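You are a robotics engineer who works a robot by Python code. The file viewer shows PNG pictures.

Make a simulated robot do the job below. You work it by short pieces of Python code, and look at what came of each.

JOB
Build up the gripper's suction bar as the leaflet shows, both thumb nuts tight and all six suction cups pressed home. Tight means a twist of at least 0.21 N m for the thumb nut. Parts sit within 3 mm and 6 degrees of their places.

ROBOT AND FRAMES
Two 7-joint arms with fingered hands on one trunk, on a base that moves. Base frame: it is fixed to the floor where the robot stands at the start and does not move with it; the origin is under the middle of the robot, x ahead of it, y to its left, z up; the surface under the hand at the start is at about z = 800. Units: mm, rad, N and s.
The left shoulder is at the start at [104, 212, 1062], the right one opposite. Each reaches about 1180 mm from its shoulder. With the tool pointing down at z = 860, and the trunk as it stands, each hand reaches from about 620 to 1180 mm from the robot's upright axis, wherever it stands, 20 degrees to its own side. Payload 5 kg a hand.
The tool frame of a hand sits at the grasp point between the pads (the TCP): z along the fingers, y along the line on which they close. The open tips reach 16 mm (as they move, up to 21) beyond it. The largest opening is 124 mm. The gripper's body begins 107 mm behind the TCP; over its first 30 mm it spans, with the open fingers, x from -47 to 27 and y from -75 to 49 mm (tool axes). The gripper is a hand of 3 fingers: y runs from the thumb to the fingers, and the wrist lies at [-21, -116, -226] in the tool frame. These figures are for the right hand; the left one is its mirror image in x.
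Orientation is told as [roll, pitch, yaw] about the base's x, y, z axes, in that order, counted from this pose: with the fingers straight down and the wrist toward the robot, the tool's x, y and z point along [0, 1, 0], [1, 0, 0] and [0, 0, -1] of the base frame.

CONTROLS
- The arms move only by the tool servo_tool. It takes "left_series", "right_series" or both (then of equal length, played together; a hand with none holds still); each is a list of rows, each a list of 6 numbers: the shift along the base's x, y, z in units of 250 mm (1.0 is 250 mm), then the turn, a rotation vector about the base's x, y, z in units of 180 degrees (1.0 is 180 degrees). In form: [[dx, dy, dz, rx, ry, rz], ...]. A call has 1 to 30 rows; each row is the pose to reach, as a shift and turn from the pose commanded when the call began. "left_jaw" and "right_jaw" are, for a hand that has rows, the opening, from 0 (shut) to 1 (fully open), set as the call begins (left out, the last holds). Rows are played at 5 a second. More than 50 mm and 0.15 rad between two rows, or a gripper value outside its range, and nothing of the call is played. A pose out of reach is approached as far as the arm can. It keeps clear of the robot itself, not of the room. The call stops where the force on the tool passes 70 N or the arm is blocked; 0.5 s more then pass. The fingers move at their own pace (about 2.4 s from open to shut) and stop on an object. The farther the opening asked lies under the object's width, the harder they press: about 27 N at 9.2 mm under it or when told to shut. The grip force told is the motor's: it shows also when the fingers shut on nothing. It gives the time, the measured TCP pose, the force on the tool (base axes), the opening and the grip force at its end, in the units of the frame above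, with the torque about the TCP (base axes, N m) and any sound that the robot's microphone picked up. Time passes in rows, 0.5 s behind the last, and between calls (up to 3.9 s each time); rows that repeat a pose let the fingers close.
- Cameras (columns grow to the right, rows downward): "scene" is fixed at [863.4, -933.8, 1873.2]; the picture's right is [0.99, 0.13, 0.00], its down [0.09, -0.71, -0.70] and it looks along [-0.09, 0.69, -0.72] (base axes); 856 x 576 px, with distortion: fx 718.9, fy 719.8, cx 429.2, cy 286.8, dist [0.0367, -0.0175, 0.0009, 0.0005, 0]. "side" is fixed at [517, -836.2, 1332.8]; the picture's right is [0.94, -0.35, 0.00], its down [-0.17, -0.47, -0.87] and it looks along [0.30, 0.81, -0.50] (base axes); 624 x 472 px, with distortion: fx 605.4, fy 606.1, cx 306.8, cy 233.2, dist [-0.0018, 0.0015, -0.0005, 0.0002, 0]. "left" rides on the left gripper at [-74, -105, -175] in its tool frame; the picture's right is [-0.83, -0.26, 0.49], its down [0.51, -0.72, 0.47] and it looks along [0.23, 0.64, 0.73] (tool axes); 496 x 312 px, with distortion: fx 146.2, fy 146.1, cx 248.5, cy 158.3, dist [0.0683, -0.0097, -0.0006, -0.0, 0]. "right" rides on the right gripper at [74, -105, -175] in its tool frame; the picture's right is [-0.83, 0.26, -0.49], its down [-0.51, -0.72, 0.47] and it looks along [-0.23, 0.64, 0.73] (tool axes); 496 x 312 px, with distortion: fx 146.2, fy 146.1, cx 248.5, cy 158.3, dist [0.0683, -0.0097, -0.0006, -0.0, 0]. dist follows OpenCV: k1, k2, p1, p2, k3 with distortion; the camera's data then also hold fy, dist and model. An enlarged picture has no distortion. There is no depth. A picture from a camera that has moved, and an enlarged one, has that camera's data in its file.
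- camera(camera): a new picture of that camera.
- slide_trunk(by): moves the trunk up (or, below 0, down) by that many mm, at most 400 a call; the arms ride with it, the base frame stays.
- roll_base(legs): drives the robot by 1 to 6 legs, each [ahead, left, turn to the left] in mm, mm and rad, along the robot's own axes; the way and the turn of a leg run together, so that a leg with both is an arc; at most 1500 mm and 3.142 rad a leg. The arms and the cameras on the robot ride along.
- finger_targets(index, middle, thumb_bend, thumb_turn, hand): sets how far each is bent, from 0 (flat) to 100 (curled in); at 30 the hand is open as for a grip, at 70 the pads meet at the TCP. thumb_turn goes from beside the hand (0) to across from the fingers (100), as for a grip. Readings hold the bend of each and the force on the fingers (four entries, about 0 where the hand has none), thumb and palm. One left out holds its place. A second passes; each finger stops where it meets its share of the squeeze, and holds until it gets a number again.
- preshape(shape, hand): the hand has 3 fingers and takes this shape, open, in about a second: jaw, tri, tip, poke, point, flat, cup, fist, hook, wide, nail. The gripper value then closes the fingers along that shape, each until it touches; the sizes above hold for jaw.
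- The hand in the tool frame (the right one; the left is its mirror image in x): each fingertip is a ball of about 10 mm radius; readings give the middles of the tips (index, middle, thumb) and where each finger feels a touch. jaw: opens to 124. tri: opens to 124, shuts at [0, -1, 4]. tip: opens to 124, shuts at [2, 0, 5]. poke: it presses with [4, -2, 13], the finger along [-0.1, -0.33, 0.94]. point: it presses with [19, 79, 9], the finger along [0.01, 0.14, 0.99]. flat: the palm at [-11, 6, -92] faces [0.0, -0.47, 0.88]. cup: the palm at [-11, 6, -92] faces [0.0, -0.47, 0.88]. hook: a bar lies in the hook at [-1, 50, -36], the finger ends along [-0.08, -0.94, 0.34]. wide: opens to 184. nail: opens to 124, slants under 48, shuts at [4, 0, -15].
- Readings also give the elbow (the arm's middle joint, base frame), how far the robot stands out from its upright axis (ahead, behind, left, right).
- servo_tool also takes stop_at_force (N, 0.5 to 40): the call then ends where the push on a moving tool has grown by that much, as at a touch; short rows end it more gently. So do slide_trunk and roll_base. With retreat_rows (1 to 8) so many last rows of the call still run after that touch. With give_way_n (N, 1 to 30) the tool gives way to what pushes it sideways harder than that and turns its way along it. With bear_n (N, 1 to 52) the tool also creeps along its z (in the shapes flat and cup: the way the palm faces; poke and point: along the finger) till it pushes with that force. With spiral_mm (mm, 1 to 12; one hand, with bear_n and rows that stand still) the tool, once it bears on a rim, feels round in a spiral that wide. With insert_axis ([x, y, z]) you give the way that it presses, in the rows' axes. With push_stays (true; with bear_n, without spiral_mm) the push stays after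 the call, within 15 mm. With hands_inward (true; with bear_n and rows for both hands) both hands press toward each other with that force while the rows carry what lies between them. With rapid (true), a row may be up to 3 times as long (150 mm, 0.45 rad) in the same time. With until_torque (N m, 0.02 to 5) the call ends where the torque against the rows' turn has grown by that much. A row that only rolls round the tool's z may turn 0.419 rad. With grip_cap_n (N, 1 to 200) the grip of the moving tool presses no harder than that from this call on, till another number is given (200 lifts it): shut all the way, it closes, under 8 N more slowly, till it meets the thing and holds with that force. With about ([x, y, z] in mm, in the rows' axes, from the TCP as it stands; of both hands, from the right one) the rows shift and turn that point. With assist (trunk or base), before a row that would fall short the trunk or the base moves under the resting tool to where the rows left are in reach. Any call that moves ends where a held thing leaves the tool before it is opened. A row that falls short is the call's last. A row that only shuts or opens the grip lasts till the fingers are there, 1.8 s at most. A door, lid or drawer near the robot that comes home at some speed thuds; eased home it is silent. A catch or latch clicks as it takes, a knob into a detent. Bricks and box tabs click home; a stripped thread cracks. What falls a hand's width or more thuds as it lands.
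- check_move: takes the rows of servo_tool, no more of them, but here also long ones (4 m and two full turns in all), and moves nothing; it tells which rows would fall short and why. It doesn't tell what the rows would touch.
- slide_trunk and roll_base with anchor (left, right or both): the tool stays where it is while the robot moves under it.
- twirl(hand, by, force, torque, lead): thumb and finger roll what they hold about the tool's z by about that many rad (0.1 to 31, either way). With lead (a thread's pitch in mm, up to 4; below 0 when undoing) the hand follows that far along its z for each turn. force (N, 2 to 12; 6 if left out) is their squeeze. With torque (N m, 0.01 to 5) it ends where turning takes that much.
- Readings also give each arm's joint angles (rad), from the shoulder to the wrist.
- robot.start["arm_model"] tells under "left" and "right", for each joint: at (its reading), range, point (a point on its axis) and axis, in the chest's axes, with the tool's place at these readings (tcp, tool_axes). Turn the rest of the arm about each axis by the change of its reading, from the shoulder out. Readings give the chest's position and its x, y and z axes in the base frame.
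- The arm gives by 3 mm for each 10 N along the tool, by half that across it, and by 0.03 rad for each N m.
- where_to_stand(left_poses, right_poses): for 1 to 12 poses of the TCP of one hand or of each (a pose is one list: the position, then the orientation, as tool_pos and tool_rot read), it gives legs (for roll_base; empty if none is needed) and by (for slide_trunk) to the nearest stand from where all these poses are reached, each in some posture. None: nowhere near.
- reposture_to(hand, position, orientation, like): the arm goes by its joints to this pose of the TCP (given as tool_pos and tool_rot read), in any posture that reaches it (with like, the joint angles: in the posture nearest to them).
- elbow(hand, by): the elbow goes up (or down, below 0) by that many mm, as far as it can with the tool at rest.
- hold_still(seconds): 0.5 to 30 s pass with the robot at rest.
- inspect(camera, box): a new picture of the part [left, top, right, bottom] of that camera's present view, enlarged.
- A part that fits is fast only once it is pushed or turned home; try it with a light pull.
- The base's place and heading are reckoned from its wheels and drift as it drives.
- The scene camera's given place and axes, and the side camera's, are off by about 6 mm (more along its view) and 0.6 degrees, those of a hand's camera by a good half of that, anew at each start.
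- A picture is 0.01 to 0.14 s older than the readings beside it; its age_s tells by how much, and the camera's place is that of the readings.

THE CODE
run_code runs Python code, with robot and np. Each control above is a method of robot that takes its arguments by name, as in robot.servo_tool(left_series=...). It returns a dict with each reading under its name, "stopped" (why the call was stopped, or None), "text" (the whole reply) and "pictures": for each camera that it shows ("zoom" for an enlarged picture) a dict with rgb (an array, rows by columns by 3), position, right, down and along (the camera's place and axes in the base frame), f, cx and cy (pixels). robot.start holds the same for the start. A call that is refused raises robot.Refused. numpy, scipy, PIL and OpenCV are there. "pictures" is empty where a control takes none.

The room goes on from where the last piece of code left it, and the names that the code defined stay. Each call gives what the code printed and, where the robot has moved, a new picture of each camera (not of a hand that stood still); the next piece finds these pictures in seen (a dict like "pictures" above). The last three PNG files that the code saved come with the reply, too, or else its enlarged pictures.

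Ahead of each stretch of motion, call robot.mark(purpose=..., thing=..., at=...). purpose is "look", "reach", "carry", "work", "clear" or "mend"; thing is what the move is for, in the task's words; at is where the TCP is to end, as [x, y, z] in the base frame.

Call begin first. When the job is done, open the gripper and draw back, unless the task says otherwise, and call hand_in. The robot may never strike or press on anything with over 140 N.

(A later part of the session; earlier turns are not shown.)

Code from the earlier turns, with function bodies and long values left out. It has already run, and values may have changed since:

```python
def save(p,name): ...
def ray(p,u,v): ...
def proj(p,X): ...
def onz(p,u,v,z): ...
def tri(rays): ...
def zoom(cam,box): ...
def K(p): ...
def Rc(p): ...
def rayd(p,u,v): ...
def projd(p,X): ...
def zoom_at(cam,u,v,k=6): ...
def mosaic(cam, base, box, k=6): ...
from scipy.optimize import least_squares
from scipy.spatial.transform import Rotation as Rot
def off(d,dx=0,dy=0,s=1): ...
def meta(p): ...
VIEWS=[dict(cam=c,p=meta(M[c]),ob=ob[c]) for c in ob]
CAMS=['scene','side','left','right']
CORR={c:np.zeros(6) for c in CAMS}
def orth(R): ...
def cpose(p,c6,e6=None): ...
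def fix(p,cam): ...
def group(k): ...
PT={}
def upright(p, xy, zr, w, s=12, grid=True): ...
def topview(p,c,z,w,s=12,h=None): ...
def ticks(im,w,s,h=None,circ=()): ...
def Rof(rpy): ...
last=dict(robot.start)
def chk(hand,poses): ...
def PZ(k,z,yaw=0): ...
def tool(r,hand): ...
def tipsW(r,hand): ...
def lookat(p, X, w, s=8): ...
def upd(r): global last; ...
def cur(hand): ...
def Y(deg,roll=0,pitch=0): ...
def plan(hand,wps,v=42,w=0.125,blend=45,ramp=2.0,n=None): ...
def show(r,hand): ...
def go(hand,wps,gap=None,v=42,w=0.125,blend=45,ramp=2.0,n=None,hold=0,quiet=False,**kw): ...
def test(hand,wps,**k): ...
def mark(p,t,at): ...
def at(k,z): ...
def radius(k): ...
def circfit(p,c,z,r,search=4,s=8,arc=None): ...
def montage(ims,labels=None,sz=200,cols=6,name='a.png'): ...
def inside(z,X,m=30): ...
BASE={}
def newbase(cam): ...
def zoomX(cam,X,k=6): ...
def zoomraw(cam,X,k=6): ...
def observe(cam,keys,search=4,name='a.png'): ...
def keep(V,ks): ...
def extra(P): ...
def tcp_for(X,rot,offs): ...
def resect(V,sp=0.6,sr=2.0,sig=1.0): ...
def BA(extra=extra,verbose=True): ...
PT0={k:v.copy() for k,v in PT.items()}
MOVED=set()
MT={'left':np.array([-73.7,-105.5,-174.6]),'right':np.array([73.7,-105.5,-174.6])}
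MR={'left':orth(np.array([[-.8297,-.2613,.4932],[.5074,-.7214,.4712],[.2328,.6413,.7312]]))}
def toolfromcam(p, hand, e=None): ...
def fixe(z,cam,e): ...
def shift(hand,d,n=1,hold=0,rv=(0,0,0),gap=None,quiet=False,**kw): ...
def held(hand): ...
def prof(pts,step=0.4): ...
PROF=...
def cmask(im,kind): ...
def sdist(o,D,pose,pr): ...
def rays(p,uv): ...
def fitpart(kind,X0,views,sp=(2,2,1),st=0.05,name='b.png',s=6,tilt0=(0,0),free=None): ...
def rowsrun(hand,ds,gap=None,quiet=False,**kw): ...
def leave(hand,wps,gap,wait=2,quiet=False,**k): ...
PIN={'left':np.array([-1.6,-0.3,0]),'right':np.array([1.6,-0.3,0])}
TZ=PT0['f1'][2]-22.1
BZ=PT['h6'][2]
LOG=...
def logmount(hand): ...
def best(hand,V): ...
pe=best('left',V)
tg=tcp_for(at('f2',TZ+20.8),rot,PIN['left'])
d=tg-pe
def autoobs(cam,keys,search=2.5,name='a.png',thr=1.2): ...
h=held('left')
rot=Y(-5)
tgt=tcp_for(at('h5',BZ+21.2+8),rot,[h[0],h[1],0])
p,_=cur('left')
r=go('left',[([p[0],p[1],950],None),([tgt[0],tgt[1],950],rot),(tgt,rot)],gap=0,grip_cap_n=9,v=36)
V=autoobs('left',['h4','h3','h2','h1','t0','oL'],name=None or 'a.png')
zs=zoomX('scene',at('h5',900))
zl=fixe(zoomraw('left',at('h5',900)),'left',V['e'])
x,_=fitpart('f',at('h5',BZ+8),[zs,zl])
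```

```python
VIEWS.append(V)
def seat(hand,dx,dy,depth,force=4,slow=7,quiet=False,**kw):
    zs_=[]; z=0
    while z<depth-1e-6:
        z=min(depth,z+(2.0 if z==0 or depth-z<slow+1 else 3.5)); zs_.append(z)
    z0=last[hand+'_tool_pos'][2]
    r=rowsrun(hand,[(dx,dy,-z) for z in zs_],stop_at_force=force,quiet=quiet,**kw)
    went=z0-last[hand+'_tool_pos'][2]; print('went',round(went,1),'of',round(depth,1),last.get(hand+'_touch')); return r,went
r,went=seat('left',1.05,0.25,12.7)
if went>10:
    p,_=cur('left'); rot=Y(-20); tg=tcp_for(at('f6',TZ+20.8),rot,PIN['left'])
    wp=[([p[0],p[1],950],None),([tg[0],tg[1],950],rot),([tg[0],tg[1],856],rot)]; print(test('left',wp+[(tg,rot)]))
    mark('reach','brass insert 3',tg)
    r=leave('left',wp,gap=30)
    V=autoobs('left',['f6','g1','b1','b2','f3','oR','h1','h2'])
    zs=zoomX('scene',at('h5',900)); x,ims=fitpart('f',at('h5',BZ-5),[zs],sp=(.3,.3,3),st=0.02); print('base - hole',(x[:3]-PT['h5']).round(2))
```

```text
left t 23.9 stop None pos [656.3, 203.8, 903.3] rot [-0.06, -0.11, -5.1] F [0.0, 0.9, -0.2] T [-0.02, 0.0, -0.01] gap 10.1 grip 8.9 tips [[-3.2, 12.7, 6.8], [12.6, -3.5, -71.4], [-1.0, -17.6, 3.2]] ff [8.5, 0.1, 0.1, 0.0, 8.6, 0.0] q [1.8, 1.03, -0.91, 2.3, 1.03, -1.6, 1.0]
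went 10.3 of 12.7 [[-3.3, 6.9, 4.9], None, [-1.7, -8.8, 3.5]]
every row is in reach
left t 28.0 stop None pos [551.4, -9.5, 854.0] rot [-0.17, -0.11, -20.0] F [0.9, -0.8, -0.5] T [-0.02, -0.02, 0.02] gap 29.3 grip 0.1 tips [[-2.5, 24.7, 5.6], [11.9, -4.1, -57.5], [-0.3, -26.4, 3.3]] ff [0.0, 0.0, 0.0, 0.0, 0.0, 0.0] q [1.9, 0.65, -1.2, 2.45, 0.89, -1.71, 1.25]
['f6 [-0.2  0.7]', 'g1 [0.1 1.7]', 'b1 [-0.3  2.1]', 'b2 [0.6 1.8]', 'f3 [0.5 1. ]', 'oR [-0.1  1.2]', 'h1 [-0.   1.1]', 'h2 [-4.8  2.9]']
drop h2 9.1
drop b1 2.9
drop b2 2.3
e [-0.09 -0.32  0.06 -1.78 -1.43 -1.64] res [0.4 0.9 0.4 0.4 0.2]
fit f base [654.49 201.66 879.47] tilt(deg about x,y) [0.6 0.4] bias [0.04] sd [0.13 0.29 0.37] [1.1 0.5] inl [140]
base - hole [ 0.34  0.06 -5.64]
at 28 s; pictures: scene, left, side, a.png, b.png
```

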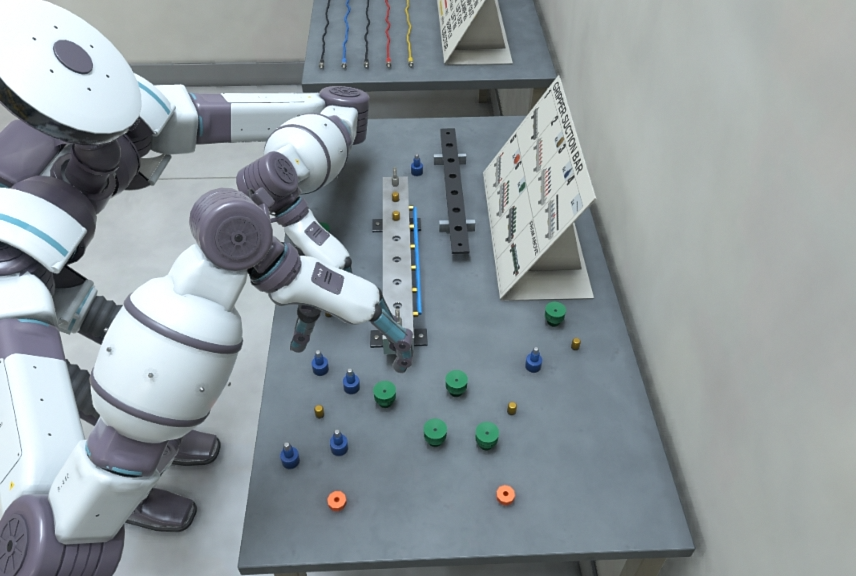

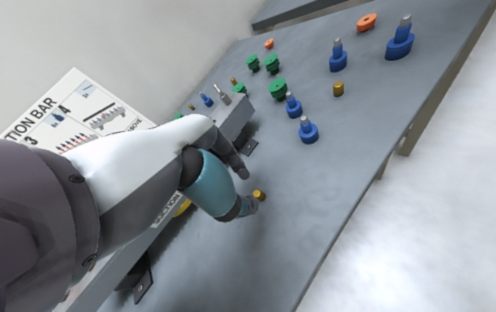

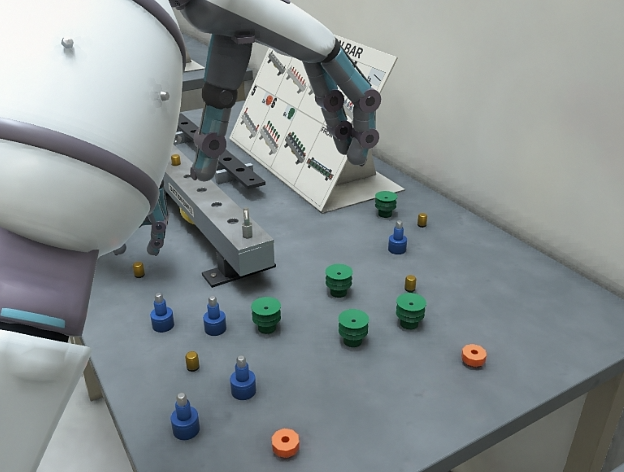

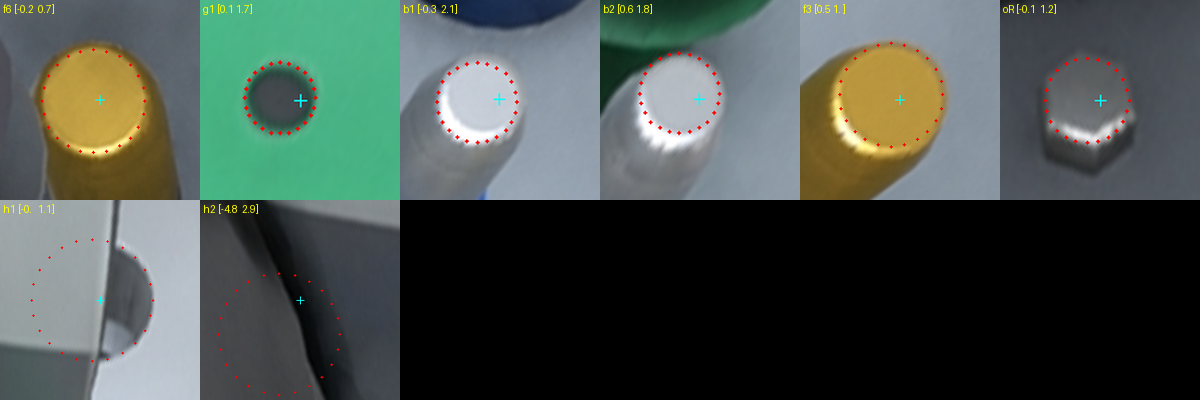

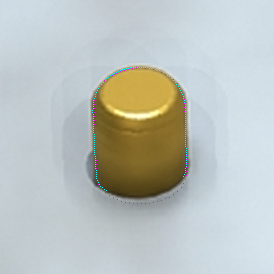

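```python
VIEWS.append(V)
def pick(hand,k,rot,h,V,gap=26,cap=7,name=None,X=None):
    pe=best(hand,V); X=PT[k] if X is None else X
    tg=tcp_for([X[0],X[1],TZ+h],rot,PIN[hand]); d=tg-pe; print('d',d.round(2))
    p,_=cur(hand); go(hand,[(p+d*[1,1,.35],rot),(p+d,rot)],gap=gap,v=20,blend=8,ramp=1.5,quiet=True)
    r=shift(hand,[0,0,0],hold=2,gap=0,grip_cap_n=cap); print(r.get(hand+'_touch')); MOVED.add(k); return r
def carry(hand,hole,zt,rot,zc,thing,cap=9,via=(),drop=13):
    h=held(hand); tgt=tcp_for(at(hole,zt),rot,[h[0],h[1],0]); p,_=cur(hand)
    wp=[([p[0],p[1],zc],None)]+list(via)+[([tgt[0],tgt[1],zc],rot),(tgt,rot)]
    t=test(hand,wp,v=36); assert 'every row' in t,t
    mark('carry',thing,tgt-[0,0,drop])
    r=go(hand,wp,gap=0,grip_cap_n=cap,v=36); print(tgt.round(1), r.get(hand+'_touch')); return r
r=pick('left','f6',Y(-20),20.8,V)
assert 6<last['left_finger_gap']<16
carry('left','h4',BZ+21+8,Y(-5),950,'brass insert 3')
V=autoobs('left',['h3','h2','h1','t0','oL','oR'])
zs=zoomX('scene',at('h4',900)); zl=fixe(zoomraw('left',at('h4',900)),'left',V['e']); newbase('side'); zd=zoomX('side',at('h4',900))
x,_=fitpart('f',at('h4',BZ+8),[zs,zl,zd]); print('base - hole',(x[:3]-PT['h4']).round(2)); best('left',V)
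```

```text
tool by cam [552.39  -8.75 852.8 ] read [551.4  -9.5 854. ]
d [ -0.75   1.17 -32.46]
left t 31.0 stop None pos [551.9, -6.9, 822.5] rot [0.11, 0.17, -20.0] F [-0.3, -0.1, -0.9] T [-0.02, -0.02, 0.02] gap 11.7 grip 7.6 tips [[-2.7, 13.2, 5.1], [13.0, -4.7, -68.6], [0.3, -17.3, 3.2]] ff [5.8, 0.1, 0.0, 0.0, 5.9, 0.1] q [1.85, 0.66, -1.24, 2.45, 0.82, -1.69, 1.24]
[[-5.0, 6.7, 5.3], None, [-1.1, -8.4, 3.2]]
left t 33.8 stop None pos [664.2, 144.9, 915.2] rot [-0.11, 0.06, -5.04] F [0.3, -0.7, -0.3] T [0.0, -0.02, 0.0] gap 11.0 grip 9.2 tips [[-2.7, 16.0, 5.9], [12.9, -1.7, -71.3], [0.2, -16.1, 2.2]] ff [7.7, 0.0, 0.0, 0.1, 8.2, 0.1] q [1.98, 0.92, -1.09, 2.27, 1.04, -1.62, 1.12]
[665.6 143.4 914.1] [[-3.8, 7.3, 5.2], None, [-2.2, -7.6, 1.9]]
['h3 [ 0.7 -0.6]', 'h2 [ 0.7 -0.5]', 'h1 [ 0.8 -1. ]', 't0 [ 0.8 -0.3]', 'oL [0.4 0. ]', 'oR [ 0.4 -0.9]']
e [-0.13  0.25 -0.65  0.67  0.47 -0.15] res [0.6 0.6 0.4 0.2 0.3 0.3]
fit f base [662.88 140.53 893.58] tilt(deg about x,y) [1.7 0.5] bias [0.03 0.01 0.04] sd [0.11 0.18 0.08] [0.7 0.5] inl [154, 110, 151]
base - hole [-1.58  0.08  8.46]
tool by cam [664.23 143.18 915.06] read [664.2 144.9 915.2]
at 34 s; pictures: scene, left, side, a.png, b.png
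```

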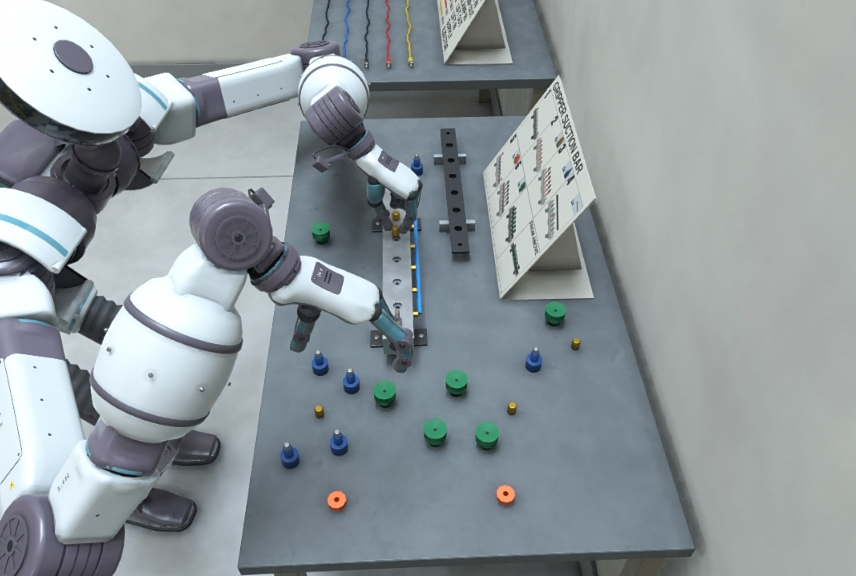

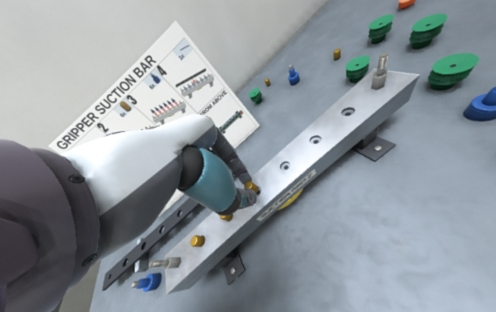

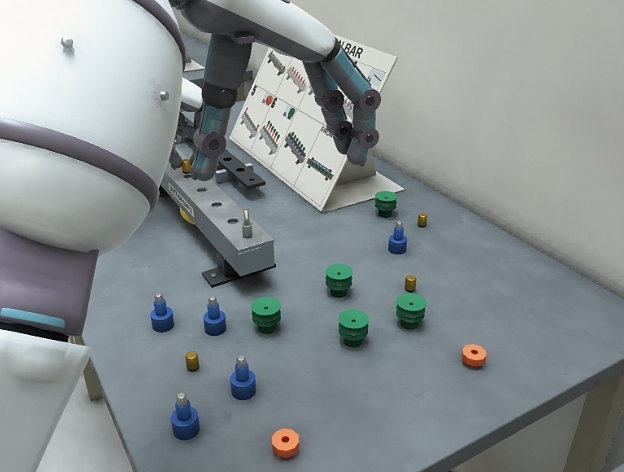

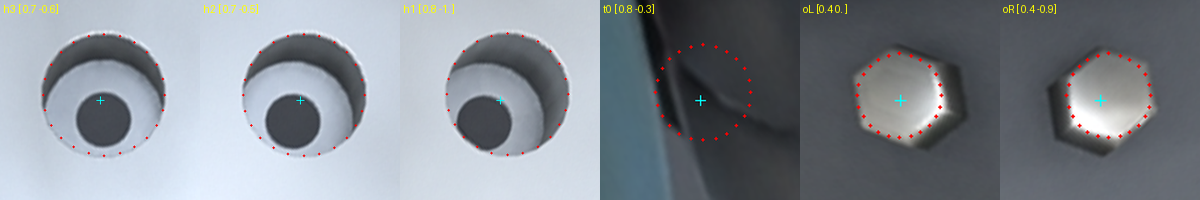

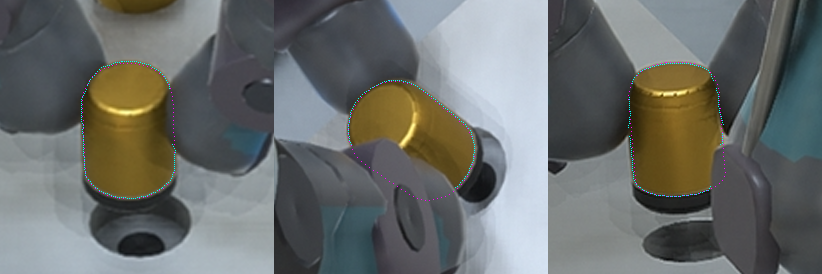

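```python
V['ob'].pop('t0'); VIEWS.append(V)
r,went=seat('left',1.55,-0.08,14.2)
def go2(wl,wr,gl=None,gr=None,waitl=0,waitr=0,kl={},kr={},check=True,**kw):
    a=[[0.]*6]*waitl+plan('left',wl,**kl); b=[[0.]*6]*waitr+plan('right',wr,**kr); n=max(len(a),len(b))
    a+=[a[-1]]*(n-len(a)); b+=[b[-1]]*(n-len(b))
    if check:
        t=robot.check_move(left_series=a,right_series=b)['text'].split('\n')[0]; assert 'every row' in t,t
    if gl is not None: kw['left_jaw']=gl/124
    if gr is not None: kw['right_jaw']=gr/124
    r=upd(robot.servo_tool(left_series=a,right_series=b,**kw)); show(r,'left'); show(r,'right'); return r
if went>10.5:
    rot=Y(20); tg=tcp_for(at('f3',TZ+20.8),rot,PIN['right'])
    mark('reach','brass insert 4',tg)
    upd(robot.preshape(shape='tip',hand='right'))
    p,_=cur('left'); tl=tcp_for(at('b6',900),Y(-10),PIN['left'])
    go2([([p[0],p[1],975],None),([tl[0],tl[1],975],Y(-10)),(tl,Y(-10))],[([tg[0],tg[1],950],rot),([tg[0],tg[1],858],rot)],gl=44,gr=30,waitl=2,waitr=2)
    V=autoobs('right',['f3','g1','g2','g3','oR','h1','h2','n1','n2'],search=4,thr=2.5)
    zs=zoomX('scene',at('h4',900)); zd=zoomX('side',at('h4',900)); x,ims=fitpart('f',at('h4',BZ-5),[zs,zd],sp=(.3,.3,3),st=0.02); print('base - hole',(x[:3]-PT['h4']).round(2))
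```

```text
left t 35.9 stop stopped in row 6 (left hand): the force on the tool changed by as much as was asked; the commanded pose now lies on the row's line, as far along as the tool got pos [665.4, 143.2, 901.7] rot [-0.11, 0.0, -5.04] F [-0.1, 0.5, 0.3] T [0.03, 0.04, 0.0] gap 11.1 grip 8.4 tips [[-2.7, 16.0, 5.9], [12.9, -1.7, -71.3], [0.2, -16.1, 2.2]] ff [8.3, 0.0, 0.1, 0.0, 8.1, 0.0] q [1.96, 0.93, -1.11, 2.27, 1.01, -1.6, 1.13]
went 13.5 of 14.2 [[-4.3, 9.5, 5.9], None, [-2.8, -8.0, 3.8]]
left t 42.3 stop None pos [664.1, 473.8, 899.5] rot [-0.06, -0.11, -10.14] F [-0.4, 0.2, -0.2] T [0.01, -0.02, -0.06] gap 43.7 grip 0.1 tips [[-1.2, 31.8, 5.9], [13.2, -4.5, -57.1], [-0.1, -33.7, 2.8]] ff [0.1, 0.1, 0.0, 0.1, 0.0, 0.0] q [1.74, 1.55, -0.95, 2.03, 1.42, -1.09, 0.35]
right t 42.3 stop None pos [587.2, -244.1, 858.5] rot [-0.23, 0.0, 19.82] F [-0.8, -0.2, -0.5] T [0.01, 0.02, -0.03] gap 32.5 grip 0.0 tips [[1.7, 24.3, 4.8], [-12.8, -4.7, -56.9], [0.3, -26.2, 2.8]] ff [0.0, 0.1, 0.1, 0.1, 0.1, 0.0] q [1.55, 1.28, -0.77, 2.42, -2.01, 1.31, -2.42]
['f3 [ 1.6 -0.3]', 'g1 [3.  0.6]', 'g2 [4.5 1.3]', 'g3 [-2.7 -2.9]', 'oR [2.  1.7]', 'h1 [3.5 2.6]', 'h2 [3.3 3.3]', 'n1 [ 2.8 -1.4]', 'n2 [-2.2 -2.4]']
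drop g3 11.5
drop n2 8.8
e [-0.26  0.02 -1.37  2.46  0.69 -0.96] res [0.9 0.4 0.5 0.8 0.3 0.5 0.5]
fit f base [664.41 140.4  878.75] tilt(deg about x,y) [0.3 0.2] bias [ 0.02 -0.14] sd [0.1  0.22 0.15] [0.8 0.4] inl [133, 137]
base - hole [-0.05 -0.05 -6.37]
at 42 s; pictures: scene, right, left, side, a.png, b.png
```

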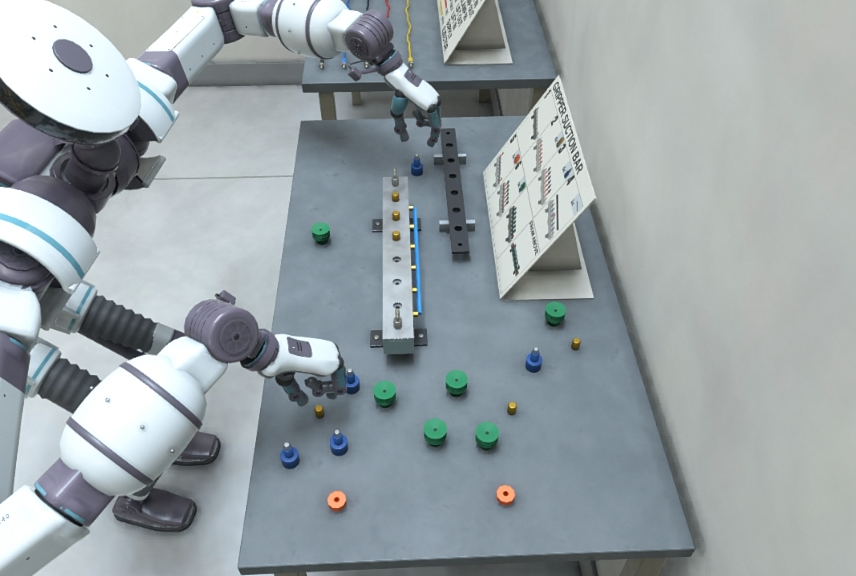

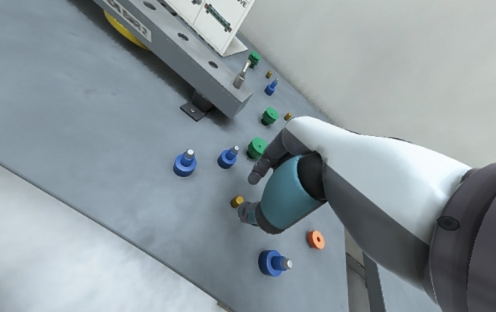

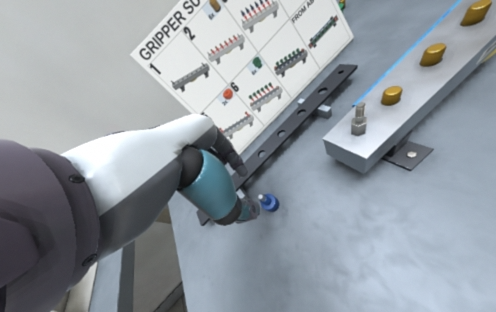

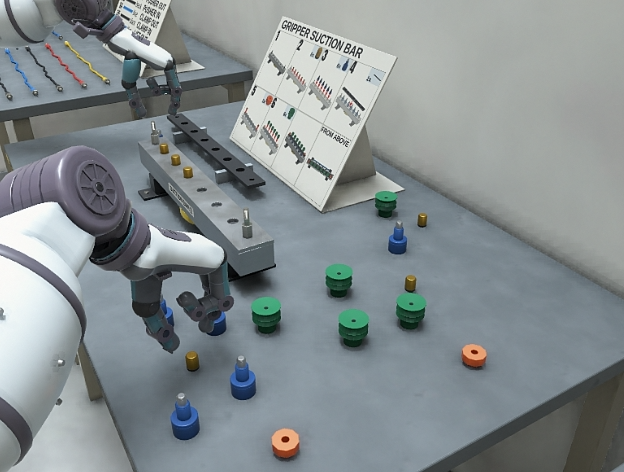

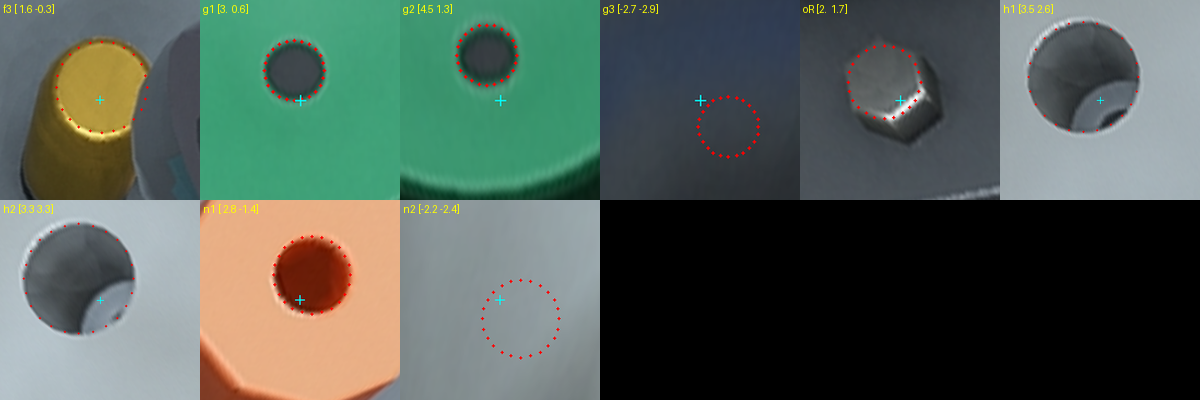

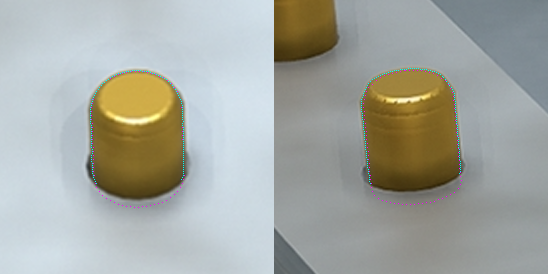

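```python
VIEWS.append(V); VR=V
VL=autoobs('left',['b6','t0','t1','t2','t3','t4','t5','sL','oL'],search=3,thr=2.5,name='a.png'); VIEWS.append(VL)
BA(); TZ=PT0['f1'][2]-22.1; BZ=PT['h6'][2]
newbase('scene'); newbase('side')
zs=zoomX('scene',at('h5',900)); zd=zoomX('side',at('h5',900)); ims=[]
for k in ['h6','h5','h4']:
    for z in (zs,zd):
        X,sc,I=circfit(z,PT[k],BZ+16.5,5.9,2.5); o=np.array(z['position']); hd=np.linalg.norm((PT[k]-o)[:2]); u=(PT[k]-o)[:2]/hd
        print(k,'top above bar',round(16.5+((X-PT[k])[:2]@u)*(o[2]-BZ-16.5)/hd,2)); ims.append(I)
p,R=toolfromcam(VR['p'],'right',VR['e']); T=p+np.array(last['right_fingertips'])@R.T
zr=fixe(zoomraw('right',T[[0,2]].mean(0)),'right',VR['e']); zd=zoomX('side',T[[0,2]].mean(0)); zs=zoomX('scene',T[[0,2]].mean(0))
ims+=[ticks(lookat(z,t,16,8)['rgb'],16,8,circ=[r]) for z in (zr,zd,zs) for t,r in((T[0],9),(T[2],11))]
montage(ims,name='b.png')
```

```text
['b6 [-1.2  1.1]', 't0 [-0.7  0.2]', 't1 [-0.8  0.1]', 't2 [-0.9  0. ]', 't3 [-1. -0.]', 't4 [-0.9 -0.1]', 't5 [-0.6  0.1]', 'sL [-0.6  0.4]', 'oL [-0.6  0.1]']
drop b6 3.9
e [ 0.25 -0.22  0.24 -0.18  1.13 -0.  ] res [0.3 0.2 0.3 0.5 0.3 0.8 0.5 0.3]
scene [ 0.3 -4.6 -3.8  8.  -4.1  0.1] [1.6 1.2 2.  0.7 0.9 0.9]
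side [-0.2 -2.5  7.   5.1 -3.6 -9.9] [1.4 1.  1.6 0.5 1.  0.7]
left [ 2.4  2.2 -6.7 -0.   5.3  1.5] [0.8 0.8 0.9 0.9 1.  0.9]
right [-4.7 -4.5  4.5 -2.8  0.4  1.8] [1.  1.  1.  1.4 1.4 1.3]
[('s', 0.35, [0.0, 0.0, 0.0]), ('s', 0.78, [0.0, 0.0, 0.0]), ('r', 0.84, [0.1, 0.2, 0.5]), ('l', 0.65, [0.2, -0.2, 0.1]), ('l', 0.27, [0.1, 0.4, -0.2]), ('l', 0.33, [0.2, -0.2, 0.3]), ('l', 0.26, [-0.7, -0.1, 0.0]), ('l', 0.24, [0.0, -0.1, -0.2]), ('l', 0.2, [-0.6, -0.2, 0.1]), ('l', 0.39, [0.1, -0.3, 0.2]), ('l', 0.33, [-0.0, 0.5, -0.7]), ('r', 0.35, [-0.0, -0.1, -0.5]), ('l', 0.21, [0.2, -0.2, 0.3])]
z {'b': 853.3, 'bar': 885.2, 'f': 822.1, 'g': 834.6, 'lf': 802.5, 'n': 817.3, 'o': 809.0, 's': 931.0, 'strip': 833.2} h3 [674.9  79.9 885.2] sd xy [0.73 0.77]
h6 top above bar 16.98
h6 top above bar 16.5
h5 top above bar 16.64
h5 top above bar 16.38
h4 top above bar 16.02
h4 top above bar 16.09
at 42 s; pictures: a.png, b.png
```

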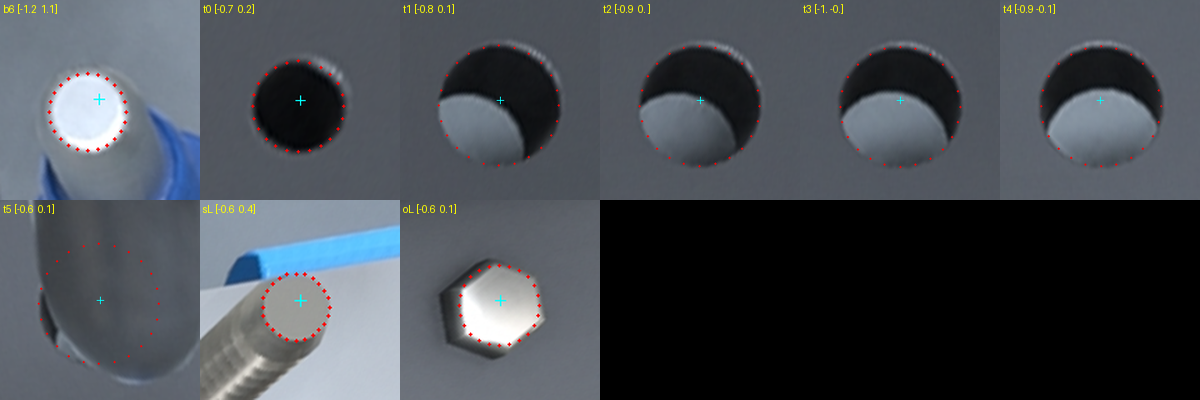

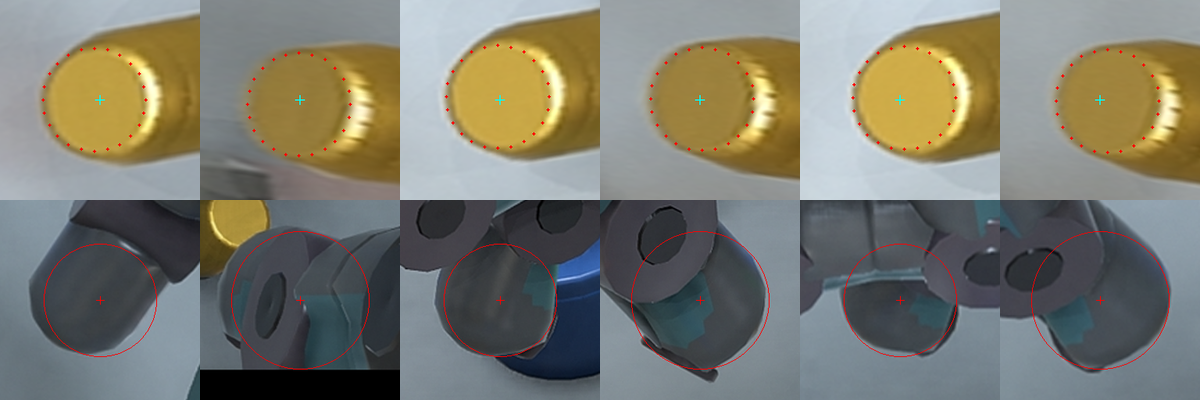

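```python
VL['ob'].pop('t5',None)
def tipcam(c6,hand):
    c=Rot.from_rotvec(c6[3:]*1e-3).as_matrix()@(MR[hand]@(np.array([0,10,4.])-np.array([73.9*(1 if hand=='right' else -1),-105.7,-174.8]))-c6[:3]); return c[:2]/c[2]*220
TIPC={'right':tipcam(CORR['right'],'right')+[-1.5,-0.2],'left':tipcam(CORR['left'],'left')+[-0.2,-0.1]}
def BA(verbose=True):
    names=sorted({k for v in VIEWS for k in v['ob']}); gs=sorted({group(k) for k in names})
    x0=[np.concatenate([CORR[c] for c in CAMS])]
    hv=[i for i,v in enumerate(VIEWS) if v['cam'] in('left','right')]
    x0.append(np.concatenate([VIEWS[i].get('e',np.zeros(6)) for i in hv]))
    x0.append([np.mean([PT0[k][2] for k in names if group(k)==g]) for g in gs]); x0.append(np.concatenate([PT0[k][:2] for k in names]))
    x0=np.concatenate(x0); n1=24+6*len(hv); n2=n1+len(gs)
    gi=np.array([gs.index(group(k)) for k in names])
    idx=[np.array([names.index(k) for k in v['ob']]) for v in VIEWS]; uv=[np.array(list(v['ob'].values()),float) for v in VIEWS]
    sig=np.concatenate([[4,4,7,7,7,7]]*2+[[2.5,2.5,4,4,4,4]]*2+[[.5,.5,.5,1.3,1.3,1.3]]*len(hv))
    def unpack(x): return np.c_[x[n2:].reshape(-1,2),x[n1:n2][gi]]
    def res(x,split=False):
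        P=unpack(x); out=[]
        for i,v in enumerate(VIEWS):
            ci=CAMS.index(v['cam']); e=x[24+6*hv.index(i):30+6*hv.index(i)] if i in hv else None
            o,R=cpose(v['p'],x[6*ci:6*ci+6],e); c=(P[idx[i]]-o)@R.T; p=v['p']
            out.append(((c[:,:2]/c[:,2:]*p['f']+[p['cx'],p['cy']]-uv[i])/v.get('sig',0.8)).ravel())
        if split: return out
        out+=[x[:n1]/sig,[(P[names.index('f1')][2]-822.1)/1.0],(tipcam(x[12:18],'left')-TIPC['left'])/.4,(tipcam(x[18:24],'right')-TIPC['right'])/.4]
        return np.concatenate(out)
    s=least_squares(res,x0,loss='soft_l1',f_scale=2.0,max_nfev=15)
    for i,c in enumerate(CAMS): CORR[c]=s.x[6*i:6*i+6]
    for j,i in enumerate(hv): VIEWS[i]['e']=s.x[24+6*j:30+6*j]
    PT0.update(dict(zip(names,unpack(s.x)))); PT.update({k:v for k,v in PT0.items() if k not in MOVED})
    global TZ,BZ
    TZ=PT0['f1'][2]-22.1; BZ=PT['h6'][2]
    if verbose:
        print({c:CORR[c].round(1).tolist() for c in CAMS}); print('TZ',TZ.round(2),'h3',PT['h3'].round(2),[(tipcam(CORR[h],h)-TIPC[h]).round(2) for h in TIPC])
BA()
r=pick('right','f3',Y(20),20.8,VR)
newbase('right'); zl=zoomX('right',PT['f3']); zd=zoomX('side',PT['f3'])
x,_=fitpart('f',at('f3',TZ),[zd,zl]); print((x[:3]-at('f3',TZ)).round(2))
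```

```text
{'scene': [0.7, -4.6, -5.6, 8.0, -3.8, 0.4], 'side': [0.4, -2.5, 5.6, 5.1, -3.3, -9.7], 'left': [2.6, 1.9, -7.2, 0.2, 5.4, 1.7], 'right': [-3.6, -4.3, 4.1, -2.8, 0.3, 2.2]}
TZ 800.21 h3 [674.92  79.45 885.42] [array([ 0.31, -0.03]), array([0.06, 0.25])]
tool by cam [ 586.91 -243.68  859.34] read [ 587.2 -244.1  858.5]
d [  0.3   -0.57 -38.07]
right t 45.4 stop None pos [587.6, -243.4, 820.4] rot [0.29, -0.11, 20.51] F [0.0, -0.3, 0.7] T [-0.01, -0.02, -0.01] gap 9.7 grip 7.1 tips [[3.8, 15.0, 5.6], [-12.0, -5.3, -67.0], [-0.1, -16.2, 5.0]] ff [6.0, 0.1, 0.0, 0.1, 6.1, 0.0] q [1.49, 1.3, -0.83, 2.42, -2.08, 1.23, -2.41]
[[0.1, 7.7, 4.8], None, [-1.2, -8.4, 4.1]]
fit f base [ 587.2  -242.98  800.53] tilt(deg about x,y) [-1.7  2. ] bias [ 0.04 -0.18] sd [0.18 0.2  0.08] [0.8 0.7] inl [141, 88]
[1.3  0.2  0.32]
at 45 s; pictures: scene, right, side, b.png
```

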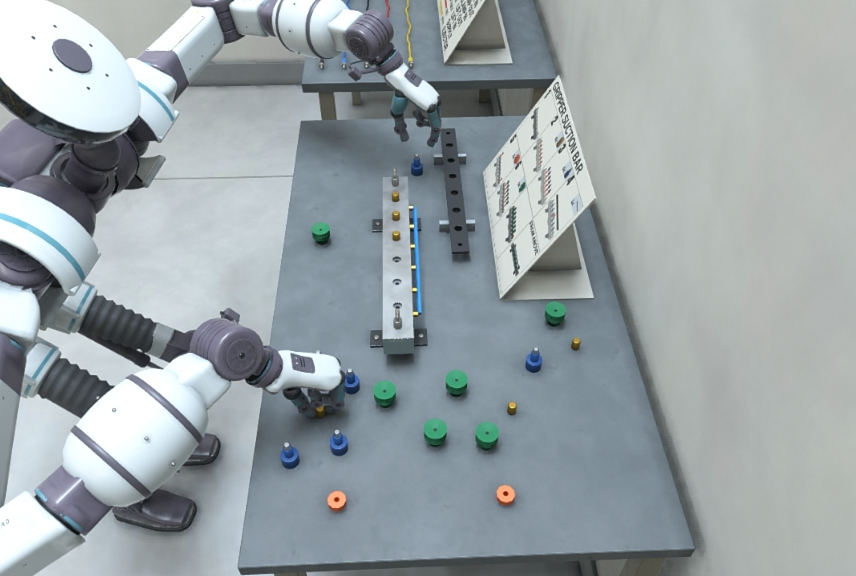

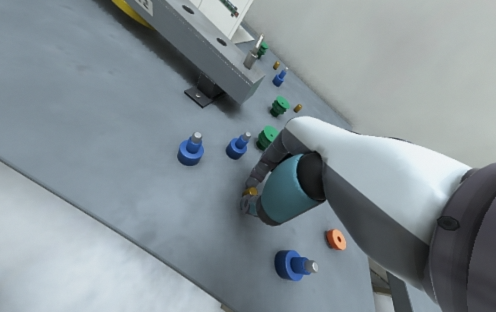

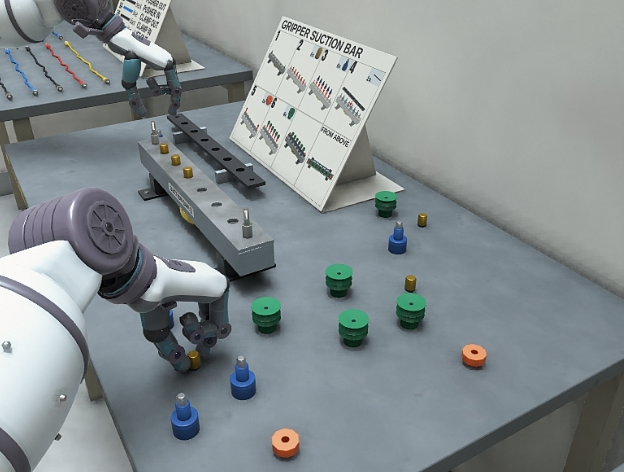

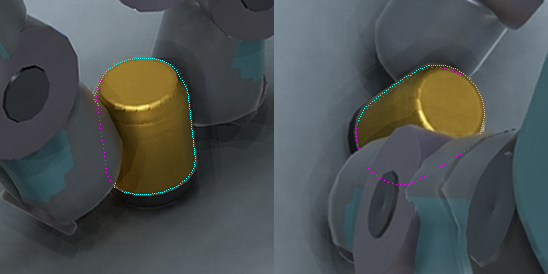

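```python
def hovercheck(hand,kind,hole,z,keys,cams=('scene','side'),name='b.png',**k):
    V=autoobs(hand,keys,search=3,thr=1.6)
    c=at(hole,z+PROF[kind][-1,1]/2); vs=[]
    for cam in cams:
        if cam in('left','right'): continue
        vs.append(zoomX(cam,c))
    vs.append(fixe(zoomraw(hand,c),hand,V['e']))
    x,_=fitpart(kind,at(hole,z),vs,name=name,**k); d=x[:3]-at(hole,BZ); print('base - hole',d.round(2)); pe=best(hand,V)
    return V,x,d
last['right_touch']=[[0.8,7.7,4.8],None,[0.8,-8.4,4.1]]
carry('right','h3',BZ+20.5+8,Y(12),960,'brass insert 4')
V,x,d=hovercheck('right','f','h3',BZ+8,['oL','sL','g6','t0','t1','t2','t3','h2'])
```

```text
right t 49.1 stop None pos [675.5, 77.1, 912.6] rot [-0.23, 0.06, 11.8] F [-0.5, 0.0, 0.0] T [-0.03, 0.04, 0.01] gap 9.6 grip 9.6 tips [[2.9, 14.9, 6.2], [-12.3, -2.6, -70.1], [-0.6, -14.9, 3.2]] ff [7.7, 0.1, 0.0, 0.0, 7.6, 0.0] q [2.05, 0.44, -1.22, 2.08, -2.21, 1.72, -1.9]
[675.4  78.7 913.9] [[1.0, 8.2, 4.7], None, [-1.1, -6.7, 4.1]]
['oL [ 1.8 -0.8]', 'sL [ 1.5 -0.2]', 'g6 [ 3.7 -3.7]', 't0 [ 1.9 -0.6]', 't1 [ 2.  -0.6]', 't2 [ 1.9 -0.6]', 't3 [ 1.8 -0.6]', 'h2 [3.  1.5]']
drop g6 19.3
drop h2 8.6
e [-0.85  0.12 -0.26  0.43  3.11 -0.17] res [1.3 0.7 0.4 0.2 0.3 0.3]
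fit f base [675.29  78.7  894.16] tilt(deg about x,y) [-1.5  3. ] bias [0.13 0.08 0.05] sd [0.11 0.17 0.06] [0.7 0.5] inl [165, 98, 99]
base - hole [ 0.36 -0.75  8.73]
tool by cam [675.07  78.39 913.34] read [675.5  77.1 912.6]
at 49 s; pictures: scene, right, side, a.png, b.png
```

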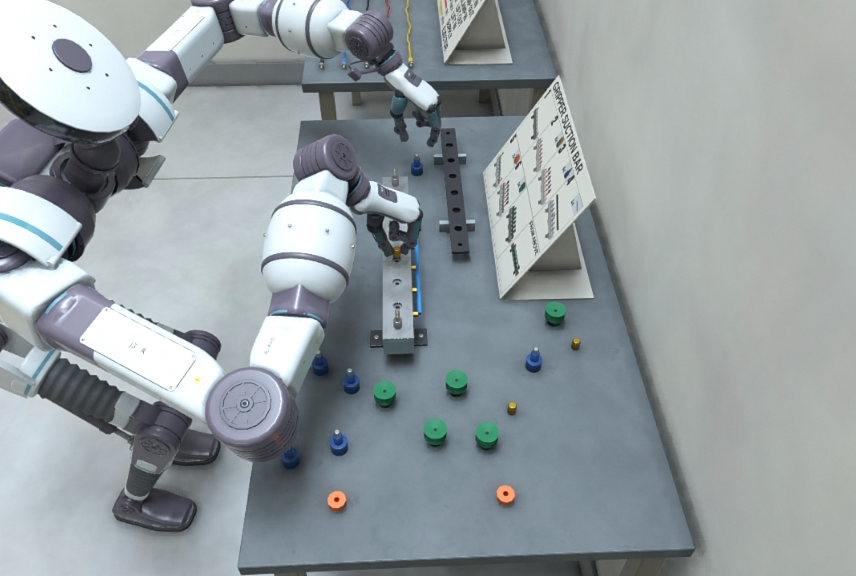

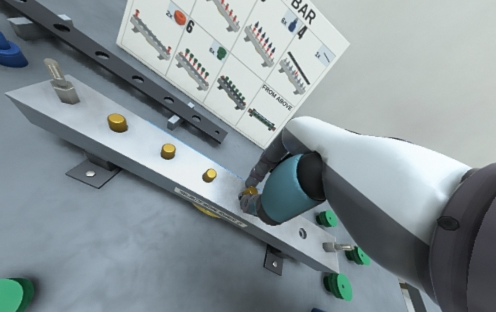

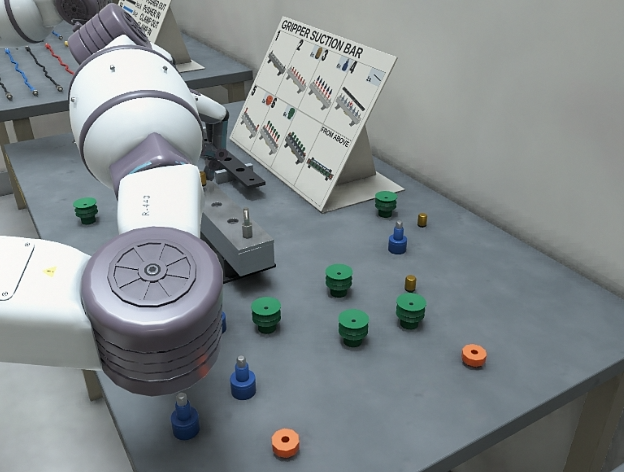

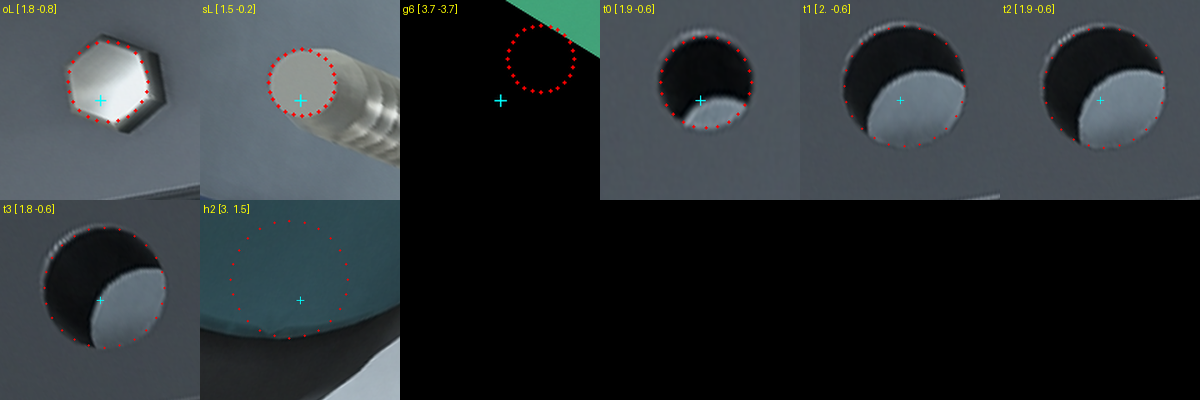

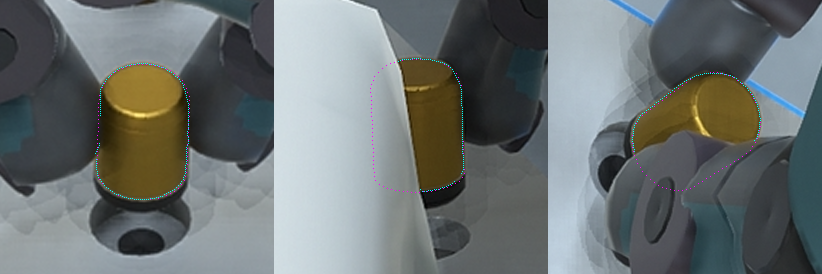

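```python
VIEWS.append(V)
def onward(hand,k,rot,zc,zh,gap,thing,h=20.8,via=(),wait=2):
    p,_=cur(hand); tg=tcp_for(at(k,TZ+h),rot,PIN[hand])
    wp=[([p[0],p[1],zc],None)]+list(via)+[([tg[0],tg[1],zc],rot),([tg[0],tg[1],zh],rot)]
    t=test(hand,wp+[(tg,rot)],ramp=0); assert 'every row' in t,t
    mark('reach',thing,tg); return leave(hand,wp,gap=gap,wait=wait)
def checkins(k,cams=('scene','side')):
    x,ims=fitpart('f',at(k,BZ-5.5),[zoomX(c,at(k,895)) for c in cams],sp=(.3,.3,3),st=0.02); print(k,'base - hole',(x[:3]-PT[k]).round(2))
r,went=seat('right',-0.3,0.75,14.5)
if went>11:
    onward('right','f4',Y(5),950,858,30,'brass insert 5')
    V=autoobs('right',['f4','g2','g5','f5','h1','h2','oR','g1','t0'],search=3,thr=1.6); checkins('h3')
```

```text
right t 51.0 stop stopped in row 6 (right hand): the force on the tool changed by as much as was asked; the commanded pose now lies on the row's line, as far along as the tool got pos [673.9, 77.9, 902.3] rot [-0.11, -0.06, 11.8] F [0.0, -0.3, 0.5] T [0.03, 0.0, 0.02] gap 10.1 grip 9.1 tips [[3.5, 14.7, 4.6], [-12.3, -2.6, -70.1], [0.5, -14.9, 3.8]] ff [8.9, 0.1, 0.0, 0.0, 8.1, 0.0] q [2.04, 0.45, -1.24, 2.08, -2.23, 1.71, -1.89]
went 10.3 of 14.5 [[2.2, 9.0, 5.6], None, [-0.6, -7.4, 3.4]]
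at 51 s; pictures: scene, right, side
```

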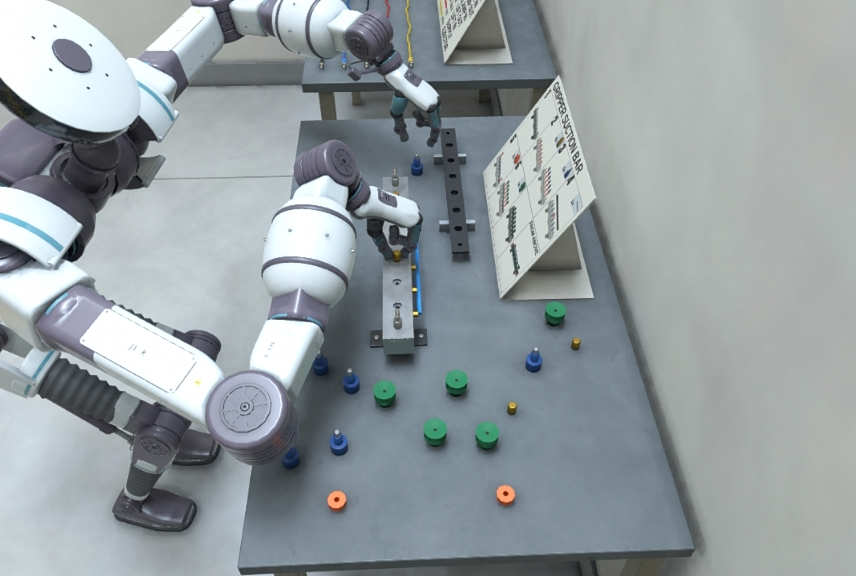

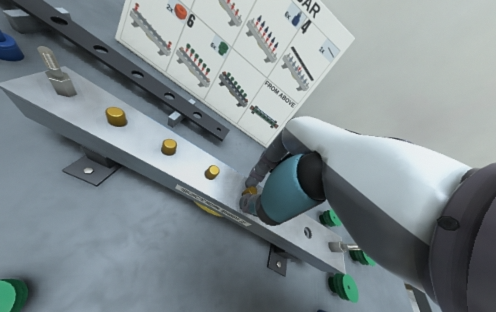

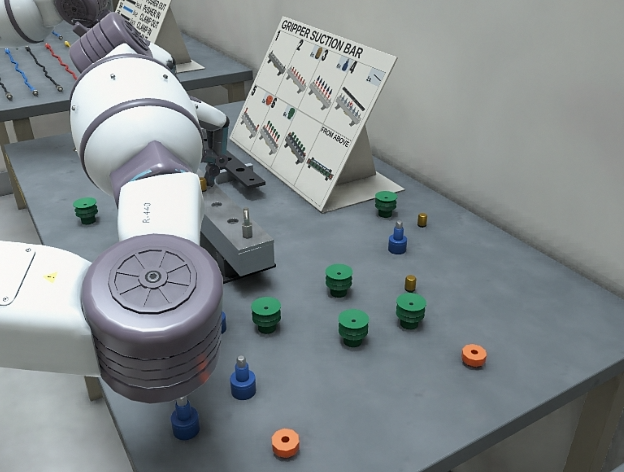

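```python
newbase('right'); vs=[zoomX(c,at('h3',895)) for c in ('scene','side','right')]
x,_=fitpart('f',at('h3',BZ-2.5),vs,s=9); print((x[:3]-PT['h3']).round(2))
```

```text
fit f base [674.78  79.38 882.99] tilt(deg about x,y) [-2.5  3.4] bias [ 0.13 -0.02 -0.43] sd [0.09 0.15 0.05] [0.6 0.4] inl [244, 158, 125]
[-0.14 -0.06 -2.43]
at 51 s; pictures: b.png
```

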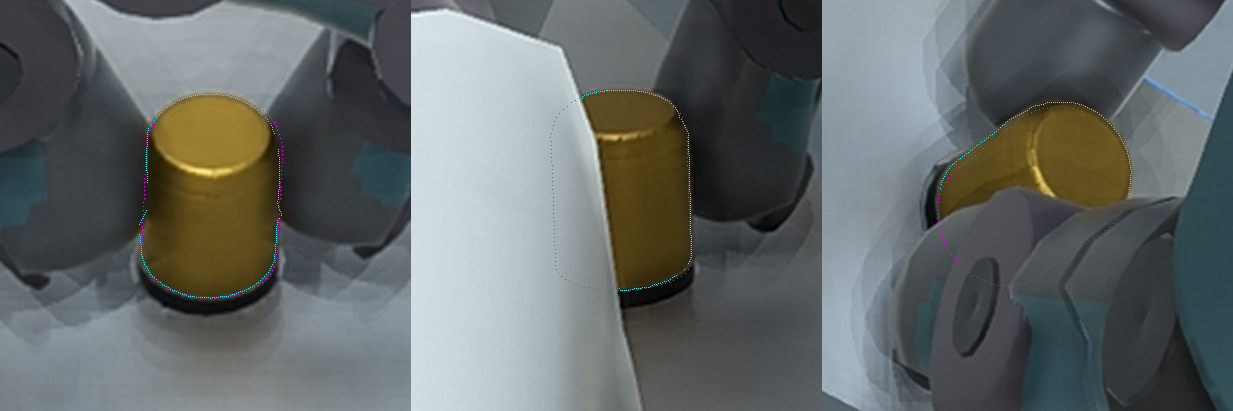

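```python
onward('right','f4',Y(5),950,858,30,'brass insert 5')
V=autoobs('right',['f4','g2','g5','f5','h1','h2','oR','g1','t0'],search=3,thr=1.6); checkins('h3')
```

```text
right t 55.7 stop None pos [921.9, -194.4, 857.4] rot [0.0, 0.06, 5.04] F [-0.3, 0.7, -0.2] T [0.05, -0.02, -0.01] gap 32.4 grip 0.1 tips [[1.8, 26.0, 5.2], [-13.1, -4.8, -56.5], [0.1, -26.5, 3.4]] ff [0.0, 0.0, 0.0, 0.0, 0.0, 0.0] q [1.98, 0.72, -1.17, 1.56, -2.17, 1.3, -2.44]
['f4 [-0.1  0.1]', 'g2 [0.  0.5]', 'g5 [-1.4 -0.7]', 'f5 [-0.3  0.5]', 'h1 [3. 3.]', 'h2 [3. 3.]', 'oR [3. 3.]', 'g1 [3. 3.]', 't0 [3. 3.]']
drop g2 25.8
drop f4 15.9
drop g5 14.6
drop f5 9.2
e [-2.99 -2.99  0.    0.01  0.    0.07] res [0.1 0.  0.1 0.1 0.1]
fit f base [674.54  79.65 879.28] tilt(deg about x,y) [-0.1 -0.1] bias [ 0.03 -0.11] sd [0.09 0.21 0.15] [0.8 0.4] inl [138, 140]
h3 base - hole [-0.38  0.21 -6.15]
at 56 s; pictures: scene, right, side, a.png, b.png
```

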